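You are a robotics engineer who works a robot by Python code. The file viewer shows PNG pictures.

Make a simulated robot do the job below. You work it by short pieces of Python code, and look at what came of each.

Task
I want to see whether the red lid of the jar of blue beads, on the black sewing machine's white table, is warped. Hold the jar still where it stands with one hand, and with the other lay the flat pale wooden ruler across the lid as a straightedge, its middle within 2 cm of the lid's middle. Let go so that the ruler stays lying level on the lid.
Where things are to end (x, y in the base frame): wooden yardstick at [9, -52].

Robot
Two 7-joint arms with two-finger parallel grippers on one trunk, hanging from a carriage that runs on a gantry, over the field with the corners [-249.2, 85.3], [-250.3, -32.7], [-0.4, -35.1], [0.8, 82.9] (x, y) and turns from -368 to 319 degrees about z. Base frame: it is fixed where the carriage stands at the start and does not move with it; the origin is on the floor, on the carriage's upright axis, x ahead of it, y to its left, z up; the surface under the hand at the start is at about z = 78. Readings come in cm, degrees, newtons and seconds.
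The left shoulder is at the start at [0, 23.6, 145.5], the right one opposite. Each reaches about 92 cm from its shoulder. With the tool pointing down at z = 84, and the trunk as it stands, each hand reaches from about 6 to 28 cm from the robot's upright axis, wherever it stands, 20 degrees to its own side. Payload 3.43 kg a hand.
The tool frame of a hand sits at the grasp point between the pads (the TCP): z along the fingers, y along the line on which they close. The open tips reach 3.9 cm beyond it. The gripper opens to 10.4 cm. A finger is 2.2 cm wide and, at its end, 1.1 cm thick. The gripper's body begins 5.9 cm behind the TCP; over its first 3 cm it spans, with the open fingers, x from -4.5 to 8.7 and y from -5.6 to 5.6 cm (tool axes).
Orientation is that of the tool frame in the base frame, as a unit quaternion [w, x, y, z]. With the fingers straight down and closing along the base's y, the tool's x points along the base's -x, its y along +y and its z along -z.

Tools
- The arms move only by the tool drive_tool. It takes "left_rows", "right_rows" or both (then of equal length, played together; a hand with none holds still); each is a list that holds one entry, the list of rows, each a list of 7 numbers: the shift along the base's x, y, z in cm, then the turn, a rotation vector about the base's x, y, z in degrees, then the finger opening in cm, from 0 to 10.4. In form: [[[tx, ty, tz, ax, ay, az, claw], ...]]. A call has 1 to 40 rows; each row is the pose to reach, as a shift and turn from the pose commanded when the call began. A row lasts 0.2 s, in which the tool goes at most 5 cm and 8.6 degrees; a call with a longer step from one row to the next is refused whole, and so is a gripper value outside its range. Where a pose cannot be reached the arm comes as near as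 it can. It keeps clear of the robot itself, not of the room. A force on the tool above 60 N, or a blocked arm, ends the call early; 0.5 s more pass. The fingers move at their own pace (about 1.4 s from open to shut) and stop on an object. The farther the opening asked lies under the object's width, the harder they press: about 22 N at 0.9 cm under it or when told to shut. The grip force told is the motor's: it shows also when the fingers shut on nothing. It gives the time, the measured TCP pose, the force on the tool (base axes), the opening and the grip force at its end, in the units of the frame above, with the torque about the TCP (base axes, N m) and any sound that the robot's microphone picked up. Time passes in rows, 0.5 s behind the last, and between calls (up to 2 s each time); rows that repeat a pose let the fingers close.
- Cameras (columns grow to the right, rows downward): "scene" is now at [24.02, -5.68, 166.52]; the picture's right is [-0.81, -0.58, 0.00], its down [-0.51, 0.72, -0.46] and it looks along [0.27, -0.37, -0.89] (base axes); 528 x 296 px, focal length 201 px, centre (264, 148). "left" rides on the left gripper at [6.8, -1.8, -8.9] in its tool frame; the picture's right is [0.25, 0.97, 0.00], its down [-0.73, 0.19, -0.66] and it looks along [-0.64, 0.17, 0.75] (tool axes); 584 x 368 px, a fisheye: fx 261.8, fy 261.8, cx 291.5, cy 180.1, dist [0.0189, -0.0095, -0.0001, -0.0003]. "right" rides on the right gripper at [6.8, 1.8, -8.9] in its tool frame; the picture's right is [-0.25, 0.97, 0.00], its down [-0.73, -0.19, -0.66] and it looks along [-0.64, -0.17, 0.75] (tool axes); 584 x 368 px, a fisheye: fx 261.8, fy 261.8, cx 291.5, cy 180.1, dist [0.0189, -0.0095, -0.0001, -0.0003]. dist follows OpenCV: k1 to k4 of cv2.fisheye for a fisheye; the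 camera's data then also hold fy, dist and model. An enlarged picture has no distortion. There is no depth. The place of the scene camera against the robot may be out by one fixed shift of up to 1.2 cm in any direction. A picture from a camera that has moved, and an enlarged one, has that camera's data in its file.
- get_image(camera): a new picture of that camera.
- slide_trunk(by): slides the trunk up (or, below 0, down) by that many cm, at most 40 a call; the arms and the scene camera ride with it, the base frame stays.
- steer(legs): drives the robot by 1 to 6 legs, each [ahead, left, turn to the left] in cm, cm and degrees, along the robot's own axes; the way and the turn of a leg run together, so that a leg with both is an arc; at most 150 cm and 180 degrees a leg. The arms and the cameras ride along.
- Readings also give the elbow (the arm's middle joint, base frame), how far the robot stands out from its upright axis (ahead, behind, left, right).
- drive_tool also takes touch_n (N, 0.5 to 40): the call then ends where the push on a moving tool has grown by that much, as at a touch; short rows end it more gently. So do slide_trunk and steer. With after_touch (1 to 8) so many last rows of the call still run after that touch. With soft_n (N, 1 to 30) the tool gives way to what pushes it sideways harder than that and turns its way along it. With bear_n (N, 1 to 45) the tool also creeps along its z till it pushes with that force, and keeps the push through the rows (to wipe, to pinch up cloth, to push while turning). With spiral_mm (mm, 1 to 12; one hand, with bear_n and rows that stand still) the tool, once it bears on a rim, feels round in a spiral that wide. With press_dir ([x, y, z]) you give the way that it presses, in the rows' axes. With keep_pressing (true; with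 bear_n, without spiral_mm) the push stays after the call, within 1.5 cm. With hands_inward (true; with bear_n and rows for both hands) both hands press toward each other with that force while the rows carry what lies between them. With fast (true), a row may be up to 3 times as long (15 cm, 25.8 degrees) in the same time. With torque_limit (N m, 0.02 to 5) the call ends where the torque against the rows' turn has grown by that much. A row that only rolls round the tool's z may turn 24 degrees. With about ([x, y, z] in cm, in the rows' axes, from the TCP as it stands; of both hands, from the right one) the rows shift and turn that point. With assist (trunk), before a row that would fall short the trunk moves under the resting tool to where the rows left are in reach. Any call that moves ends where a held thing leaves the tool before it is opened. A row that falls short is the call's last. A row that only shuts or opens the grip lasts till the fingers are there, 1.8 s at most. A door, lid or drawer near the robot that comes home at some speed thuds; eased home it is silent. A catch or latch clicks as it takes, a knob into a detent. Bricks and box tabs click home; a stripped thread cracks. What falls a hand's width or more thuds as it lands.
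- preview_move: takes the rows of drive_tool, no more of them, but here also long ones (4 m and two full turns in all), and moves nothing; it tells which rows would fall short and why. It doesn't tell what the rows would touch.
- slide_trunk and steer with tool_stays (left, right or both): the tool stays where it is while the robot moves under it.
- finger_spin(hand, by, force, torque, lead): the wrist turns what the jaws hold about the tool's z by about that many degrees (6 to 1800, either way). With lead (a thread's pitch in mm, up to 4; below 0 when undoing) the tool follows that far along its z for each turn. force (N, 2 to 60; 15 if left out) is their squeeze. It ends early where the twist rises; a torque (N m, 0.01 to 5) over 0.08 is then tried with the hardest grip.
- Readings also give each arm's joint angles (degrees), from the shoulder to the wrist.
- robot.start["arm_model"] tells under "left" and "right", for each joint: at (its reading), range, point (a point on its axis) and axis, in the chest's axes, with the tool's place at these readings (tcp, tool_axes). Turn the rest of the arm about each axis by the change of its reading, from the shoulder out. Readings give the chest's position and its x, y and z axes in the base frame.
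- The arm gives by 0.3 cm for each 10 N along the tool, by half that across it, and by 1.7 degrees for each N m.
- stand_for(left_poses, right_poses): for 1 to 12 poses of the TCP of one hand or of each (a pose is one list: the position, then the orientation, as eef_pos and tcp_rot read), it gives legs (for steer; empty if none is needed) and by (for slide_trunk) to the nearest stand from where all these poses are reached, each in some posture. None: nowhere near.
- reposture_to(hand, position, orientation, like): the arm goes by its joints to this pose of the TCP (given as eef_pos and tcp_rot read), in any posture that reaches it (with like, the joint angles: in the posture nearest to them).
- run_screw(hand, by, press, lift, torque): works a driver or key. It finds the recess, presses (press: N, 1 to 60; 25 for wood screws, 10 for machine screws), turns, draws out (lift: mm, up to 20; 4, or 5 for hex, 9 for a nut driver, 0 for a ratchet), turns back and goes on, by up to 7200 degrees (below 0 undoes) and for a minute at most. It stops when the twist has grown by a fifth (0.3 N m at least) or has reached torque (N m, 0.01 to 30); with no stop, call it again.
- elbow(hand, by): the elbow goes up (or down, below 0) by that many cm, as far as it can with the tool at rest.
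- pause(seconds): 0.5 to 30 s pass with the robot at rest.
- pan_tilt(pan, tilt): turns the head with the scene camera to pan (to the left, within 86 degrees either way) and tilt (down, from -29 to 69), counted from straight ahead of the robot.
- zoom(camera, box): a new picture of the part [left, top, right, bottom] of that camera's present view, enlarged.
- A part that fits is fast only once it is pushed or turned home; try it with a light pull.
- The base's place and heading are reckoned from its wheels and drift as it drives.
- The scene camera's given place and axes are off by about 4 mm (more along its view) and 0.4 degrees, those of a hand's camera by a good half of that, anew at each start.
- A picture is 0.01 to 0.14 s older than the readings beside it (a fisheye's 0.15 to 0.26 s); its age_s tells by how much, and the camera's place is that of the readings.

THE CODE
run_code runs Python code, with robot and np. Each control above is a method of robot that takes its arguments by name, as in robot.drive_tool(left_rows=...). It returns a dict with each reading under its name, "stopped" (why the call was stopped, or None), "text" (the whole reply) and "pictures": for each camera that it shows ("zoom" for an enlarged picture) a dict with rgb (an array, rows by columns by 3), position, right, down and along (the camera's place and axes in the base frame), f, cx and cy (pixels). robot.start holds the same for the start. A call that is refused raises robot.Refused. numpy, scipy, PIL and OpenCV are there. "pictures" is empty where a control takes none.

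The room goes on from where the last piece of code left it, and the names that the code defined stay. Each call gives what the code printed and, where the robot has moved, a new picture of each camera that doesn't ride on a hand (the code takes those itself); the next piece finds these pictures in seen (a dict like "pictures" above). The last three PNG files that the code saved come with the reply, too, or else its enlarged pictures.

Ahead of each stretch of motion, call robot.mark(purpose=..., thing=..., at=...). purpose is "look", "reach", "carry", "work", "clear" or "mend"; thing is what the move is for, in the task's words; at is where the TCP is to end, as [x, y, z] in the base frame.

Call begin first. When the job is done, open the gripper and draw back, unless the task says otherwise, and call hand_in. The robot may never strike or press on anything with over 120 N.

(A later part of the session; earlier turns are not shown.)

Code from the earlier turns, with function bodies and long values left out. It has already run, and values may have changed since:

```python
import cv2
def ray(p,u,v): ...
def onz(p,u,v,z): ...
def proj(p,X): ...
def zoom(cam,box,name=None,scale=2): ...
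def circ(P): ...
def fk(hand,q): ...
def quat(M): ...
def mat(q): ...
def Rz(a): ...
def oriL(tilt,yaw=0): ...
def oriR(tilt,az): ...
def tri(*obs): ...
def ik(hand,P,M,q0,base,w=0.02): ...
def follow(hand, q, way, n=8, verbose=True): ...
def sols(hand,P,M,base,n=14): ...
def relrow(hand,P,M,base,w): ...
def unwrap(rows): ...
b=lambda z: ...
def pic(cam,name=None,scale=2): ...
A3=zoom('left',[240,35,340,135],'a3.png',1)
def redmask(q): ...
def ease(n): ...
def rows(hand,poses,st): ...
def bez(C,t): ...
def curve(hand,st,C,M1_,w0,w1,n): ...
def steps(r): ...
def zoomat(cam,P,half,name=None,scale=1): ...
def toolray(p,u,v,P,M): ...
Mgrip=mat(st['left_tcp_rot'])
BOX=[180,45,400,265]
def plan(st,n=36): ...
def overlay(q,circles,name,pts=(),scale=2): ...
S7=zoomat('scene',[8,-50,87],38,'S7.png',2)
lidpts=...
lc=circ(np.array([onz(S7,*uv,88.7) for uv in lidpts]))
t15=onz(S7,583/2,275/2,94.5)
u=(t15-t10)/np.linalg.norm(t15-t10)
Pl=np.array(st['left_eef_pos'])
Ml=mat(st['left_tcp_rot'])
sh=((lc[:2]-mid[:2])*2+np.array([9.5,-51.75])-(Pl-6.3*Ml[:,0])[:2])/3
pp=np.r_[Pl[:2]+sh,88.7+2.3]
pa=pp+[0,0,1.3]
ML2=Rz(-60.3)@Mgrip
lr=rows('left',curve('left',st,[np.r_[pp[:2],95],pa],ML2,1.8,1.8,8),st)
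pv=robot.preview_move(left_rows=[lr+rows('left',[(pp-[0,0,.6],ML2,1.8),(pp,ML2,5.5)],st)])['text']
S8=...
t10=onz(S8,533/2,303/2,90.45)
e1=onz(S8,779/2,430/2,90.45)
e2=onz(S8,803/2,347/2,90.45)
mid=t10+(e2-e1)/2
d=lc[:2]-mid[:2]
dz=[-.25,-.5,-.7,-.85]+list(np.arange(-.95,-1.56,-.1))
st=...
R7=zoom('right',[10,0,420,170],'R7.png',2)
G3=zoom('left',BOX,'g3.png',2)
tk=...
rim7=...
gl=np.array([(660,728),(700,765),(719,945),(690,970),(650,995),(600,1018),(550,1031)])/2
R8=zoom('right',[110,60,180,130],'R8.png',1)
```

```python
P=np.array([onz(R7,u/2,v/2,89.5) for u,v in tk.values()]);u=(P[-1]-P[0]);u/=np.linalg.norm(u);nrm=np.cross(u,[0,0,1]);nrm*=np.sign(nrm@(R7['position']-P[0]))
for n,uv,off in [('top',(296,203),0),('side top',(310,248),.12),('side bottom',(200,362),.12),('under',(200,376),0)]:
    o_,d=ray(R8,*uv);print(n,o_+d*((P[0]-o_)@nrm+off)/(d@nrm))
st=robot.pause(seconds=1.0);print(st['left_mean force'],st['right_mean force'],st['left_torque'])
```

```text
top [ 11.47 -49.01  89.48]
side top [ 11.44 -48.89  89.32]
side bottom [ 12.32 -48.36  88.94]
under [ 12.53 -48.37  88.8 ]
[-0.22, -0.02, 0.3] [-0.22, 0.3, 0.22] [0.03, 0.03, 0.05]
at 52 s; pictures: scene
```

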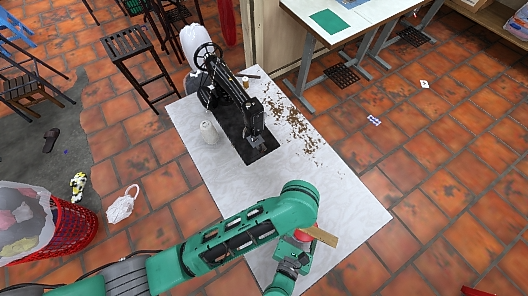

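```python
Pl=np.array(st['left_eef_pos']);off=np.array([13,7.5,10.])
lr=[[0,0,0,0,0,0,w] for w in (3.0,3.6,4.2,4.9,5.5,5.5)]+[[*map(float,bez([[0,0,0],[0,0,7],off],t)),0,0,0,5.5] for t in ease(10)]
pv=robot.preview_move(left_rows=[lr])['text'];print(steps(lr),pv)
if pv.startswith('every row'):
    robot.mark(purpose='clear',thing='wooden ruler',at=[float(v) for v in Pl+off])
    st=robot.drive_tool(left_rows=[lr]);print(st['text'])
    R9=zoom('right',[10,0,420,170],'R9.png',2);S9=zoomat('scene',[9.5,-51.8,88.8],34,'S9.png',2)
```

```text
(np.float64(3.37), np.float64(0.0)) every row is in reach
time_s: 57.2
left_eef_pos: [27.67, -41.05, 101.53]
left_tcp_rot: [0.001, 0.966, 0.259, -0.005]
left_force: [-0.4, 1.2, -0.5]
left_torque: [0.0, 0.01, 0.03]
left_width: 5.49
left_grasp_force: 0.1
left_joint angles: [-10.7, -42.7, 64.6, 92.4, 63.6, -151.4, -7.3]
left_elbow: [21.17, -5.79, 110.72]
right_eef_pos: [8.89, -50.78, 83.14]
right_tcp_rot: [0.296, 0.699, -0.403, 0.511]
right_force: [0.8, -0.7, -0.5]
right_torque: [-0.09, -0.03, -0.04]
right_width: 8.57
right_grasp_force: 20.8
right_joint angles: [-46.3, -38.5, 23.5, 83.1, 79.0, 41.5, 92.6]
right_elbow: [-32.55, -20.43, 106.85]
left joints allow a turn about the tool's z of: [170.0, -190.0]
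trunk travel left (down, up): [-37.7, 26.3]
robot x, y, heading: [-0.72, -15.81, -68.5]
stands out: [40.5, 19.0, 32.1, 39.8]
chest position: [-0.54, -15.72, 136.5]
chest axes: [[0.3652, -0.9309, 0.0], [0.9309, 0.3652, -0.0001], [0.0, 0.0001, 1.0]]
head pan, tilt: [34.9, 64.0]
at 57 s; pictures: scene, R9.png, S9.png
```

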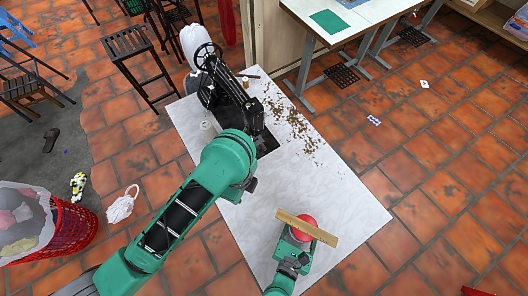

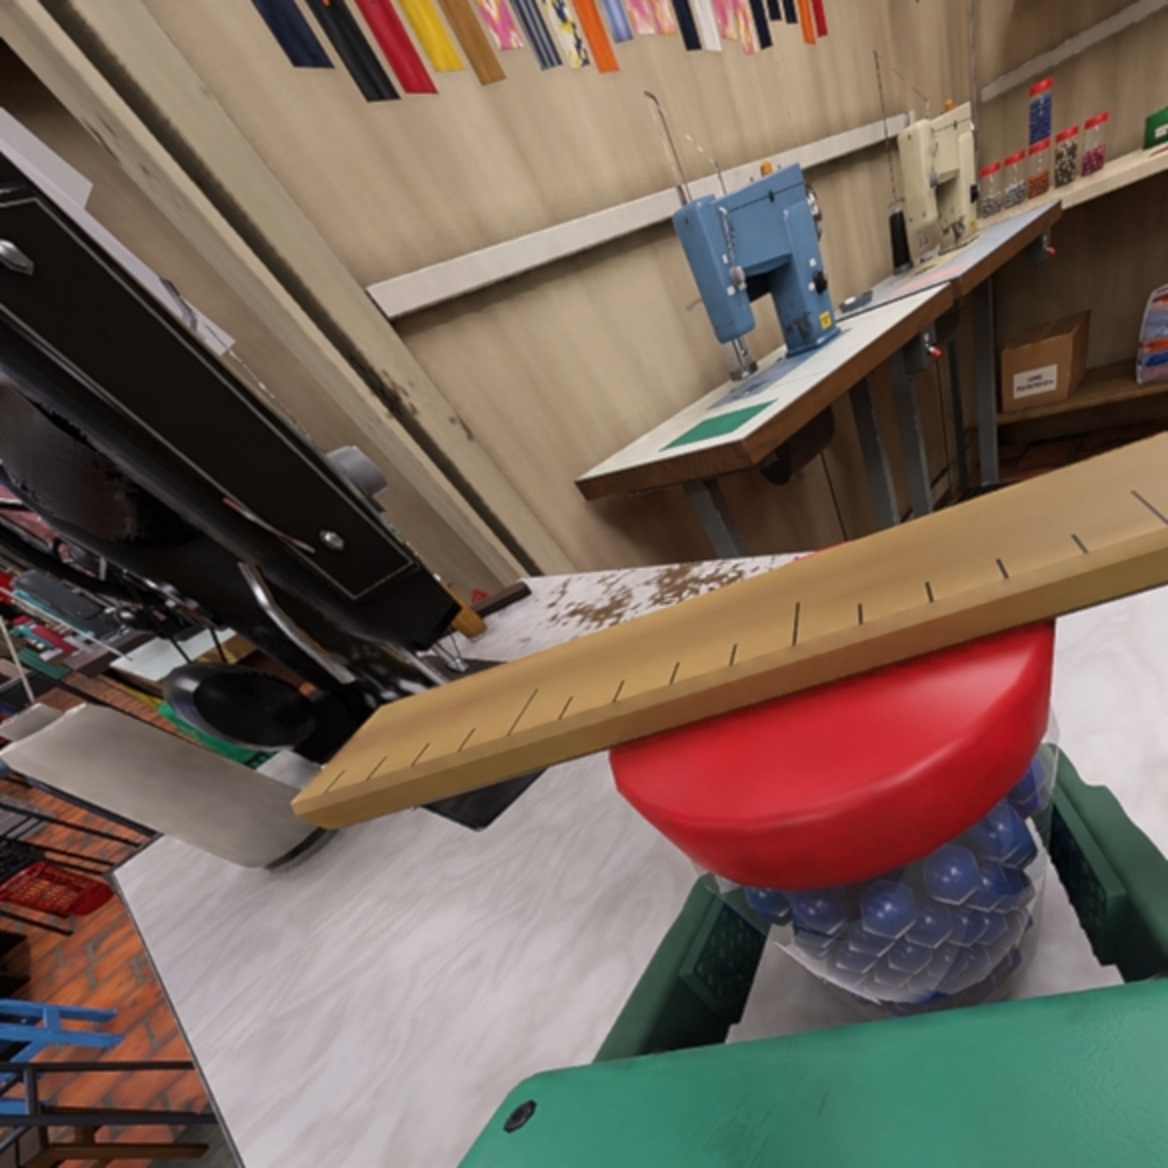

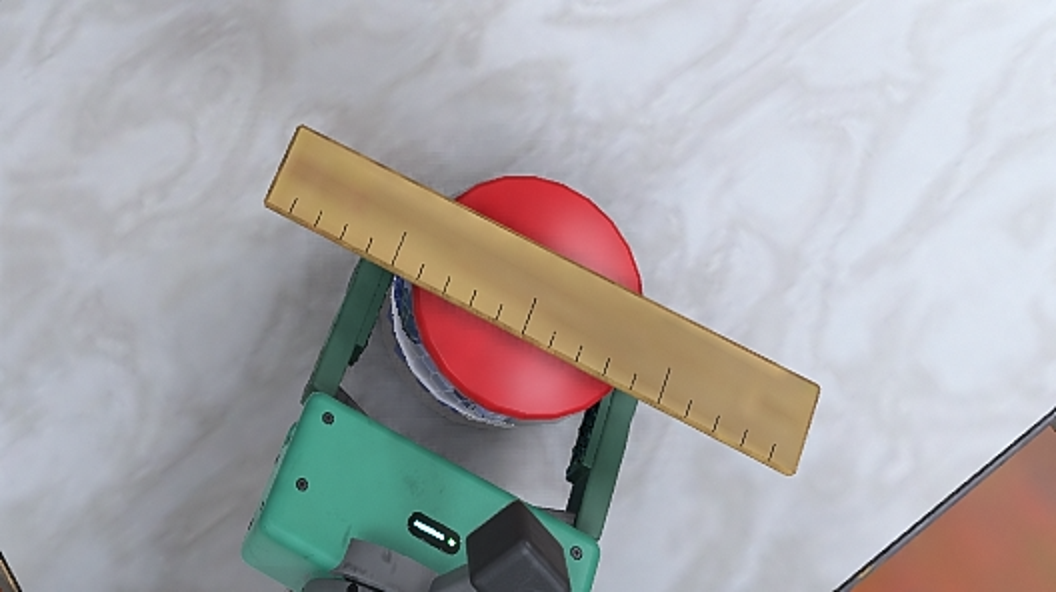

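```python
Mr=mat(st['right_tcp_rot']);Pr=np.array(st['right_eef_pos']);off=-15*Mr[:,2]
rr=[[0,0,0,0,0,0,w] for w in (8.3,8.8,9.4,10,10.4,10.4,10.4)]+[[*map(float,off*t),0,0,0,10.4] for t in ease(14)]
pv=robot.preview_move(right_rows=[rr])['text'];print(steps(rr),pv)
if pv.startswith('every row'):
    robot.mark(purpose='clear',thing='jar of blue beads',at=[float(v) for v in Pr+off])
    st=robot.drive_tool(right_rows=[rr]);print(st['text'])
    R10=zoom('right',[120,0,440,150],'R10.png',2);S10=zoomat('scene',[9.5,-51.8,88.8],34,'S10.png',2)
    a=S10['rgb'].astype(int);m=((a[...,0]-a[...,2]>35)&(a[...,1]-a[...,2]>22)&(a[...,0]-a[...,1]<50)).astype(np.uint8)
    c=max(cv2.findContours(m,cv2.RETR_EXTERNAL,cv2.CHAIN_APPROX_NONE)[0],key=cv2.contourArea)[:,0]
    rect=cv2.minAreaRect(np.array([onz(S10,*uv,89.4)[:2] for uv in c],np.float32))
    yy,xx=np.nonzero((a[...,0]-a[...,1]>90)&(a[...,2]>=a[...,1]-3));k=(abs(xx-264)<80)&(abs(yy-148)<80)
    cc,r_=cv2.minEnclosingCircle(np.array([onz(S10,u,v,88.8)[:2] for u,v in cv2.convexHull(np.c_[xx[k],yy[k]].astype(np.int32))[:,0]],np.float32))
    print('ruler',rect,'lid',cc,r_,'offset',np.linalg.norm(np.array(rect[0])-cc))
    zoom('scene',[150,50,400,296],'S11.png',2)
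```

```text
(np.float64(1.41), np.float64(0.0)) every row is in reach
time_s: 62.4
left_eef_pos: [27.67, -41.07, 101.52]
left_tcp_rot: [0.001, 0.966, 0.26, -0.005]
left_force: [-0.4, 0.1, 0.8]
left_torque: [-0.01, 0.06, 0.03]
left_width: 5.49
left_grasp_force: 0.1
left_joint angles: [-10.8, -44.0, 67.1, 91.1, 63.3, -151.1, -7.5]
left_elbow: [21.27, -5.91, 110.85]
right_eef_pos: [1.88, -38.37, 87.72]
right_tcp_rot: [0.296, 0.699, -0.403, 0.511]
right_force: [0.9, 0.4, -0.3]
right_torque: [-0.02, 0.0, -0.02]
right_width: 10.38
right_grasp_force: 0.0
right_joint angles: [-83.3, -56.7, 24.0, 100.9, 77.7, 82.8, 83.5]
right_elbow: [-41.0, -29.42, 111.8]
right joints allow a turn about the tool's z of: [90.0, -260.0]
trunk travel left (down, up): [-37.7, 26.3]
robot x, y, heading: [-0.72, -15.81, -68.5]
stands out: [39.8, 19.2, 32.2, 49.5]
chest position: [-0.48, -15.65, 136.06]
chest axes: [[0.3652, -0.9309, 0.0], [0.9309, 0.3652, 0.0001], [-0.0001, 0.0, 1.0]]
head pan, tilt: [34.9, 64.0]
ruler ((9.464723587036133, -51.957794189453125), (20.322040557861328, 3.262813091278076), 29.91061782836914) lid (9.602025985717773, -51.78431701660156) 4.197012424468994 offset 0.22123805772132218
at 62 s; pictures: scene, R10.png, S10.png, S11.png
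```

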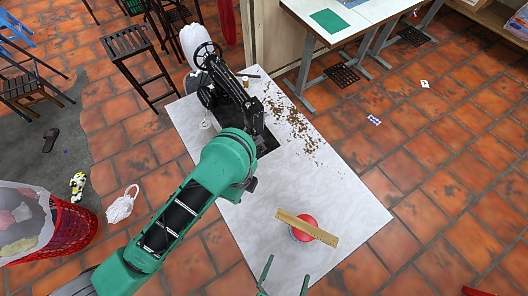

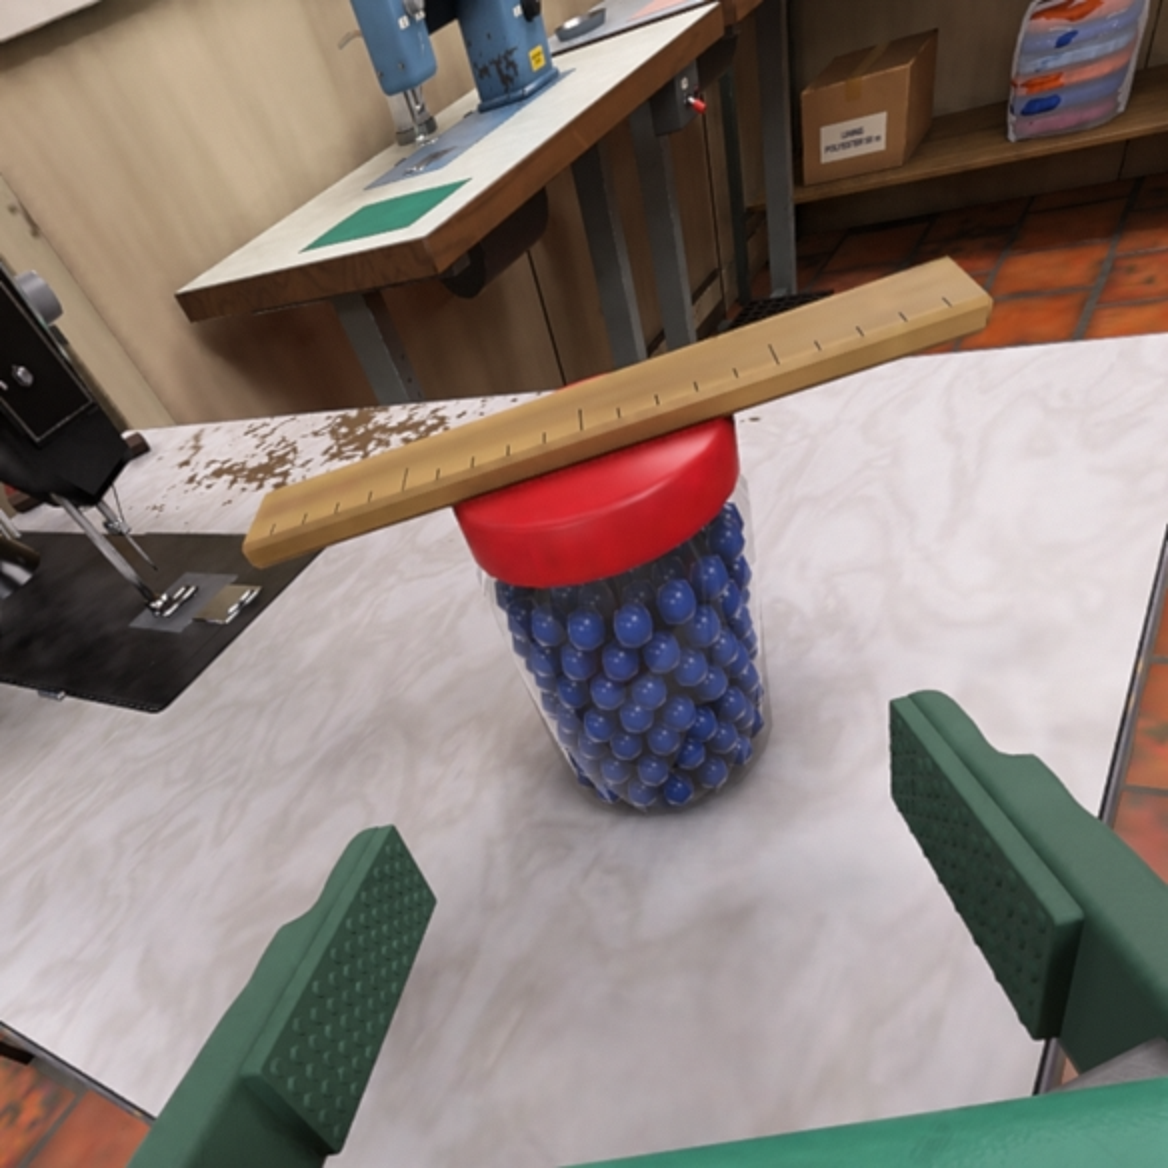

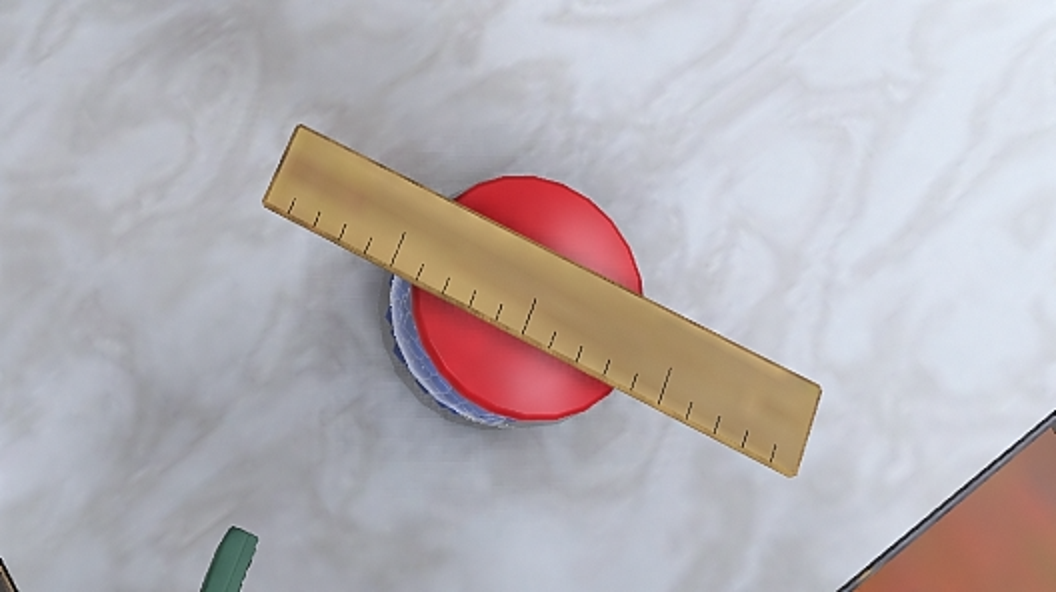

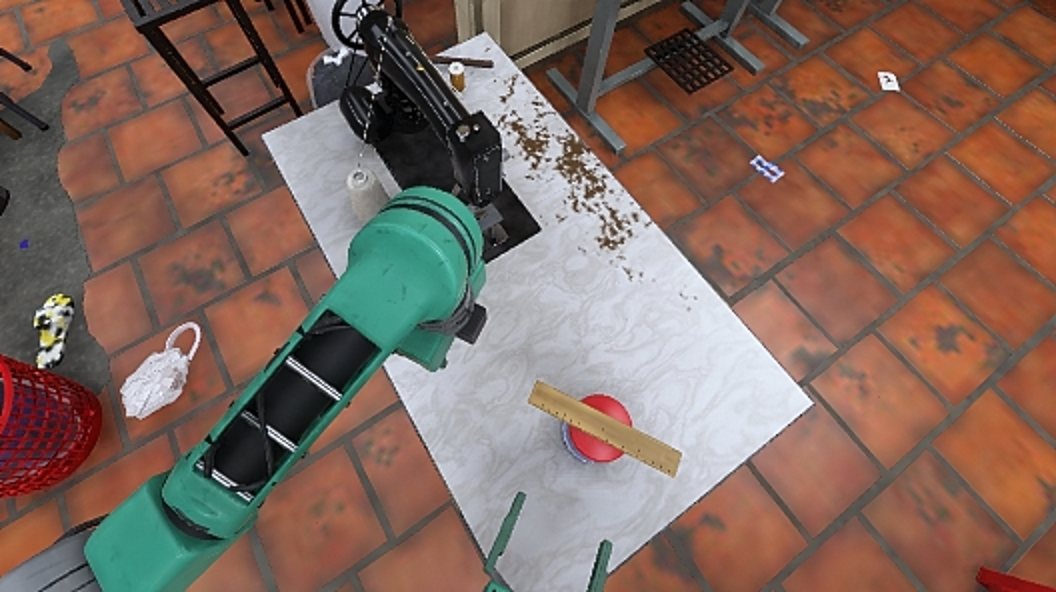

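Request:
hand_in()

```text
Handed in.
```

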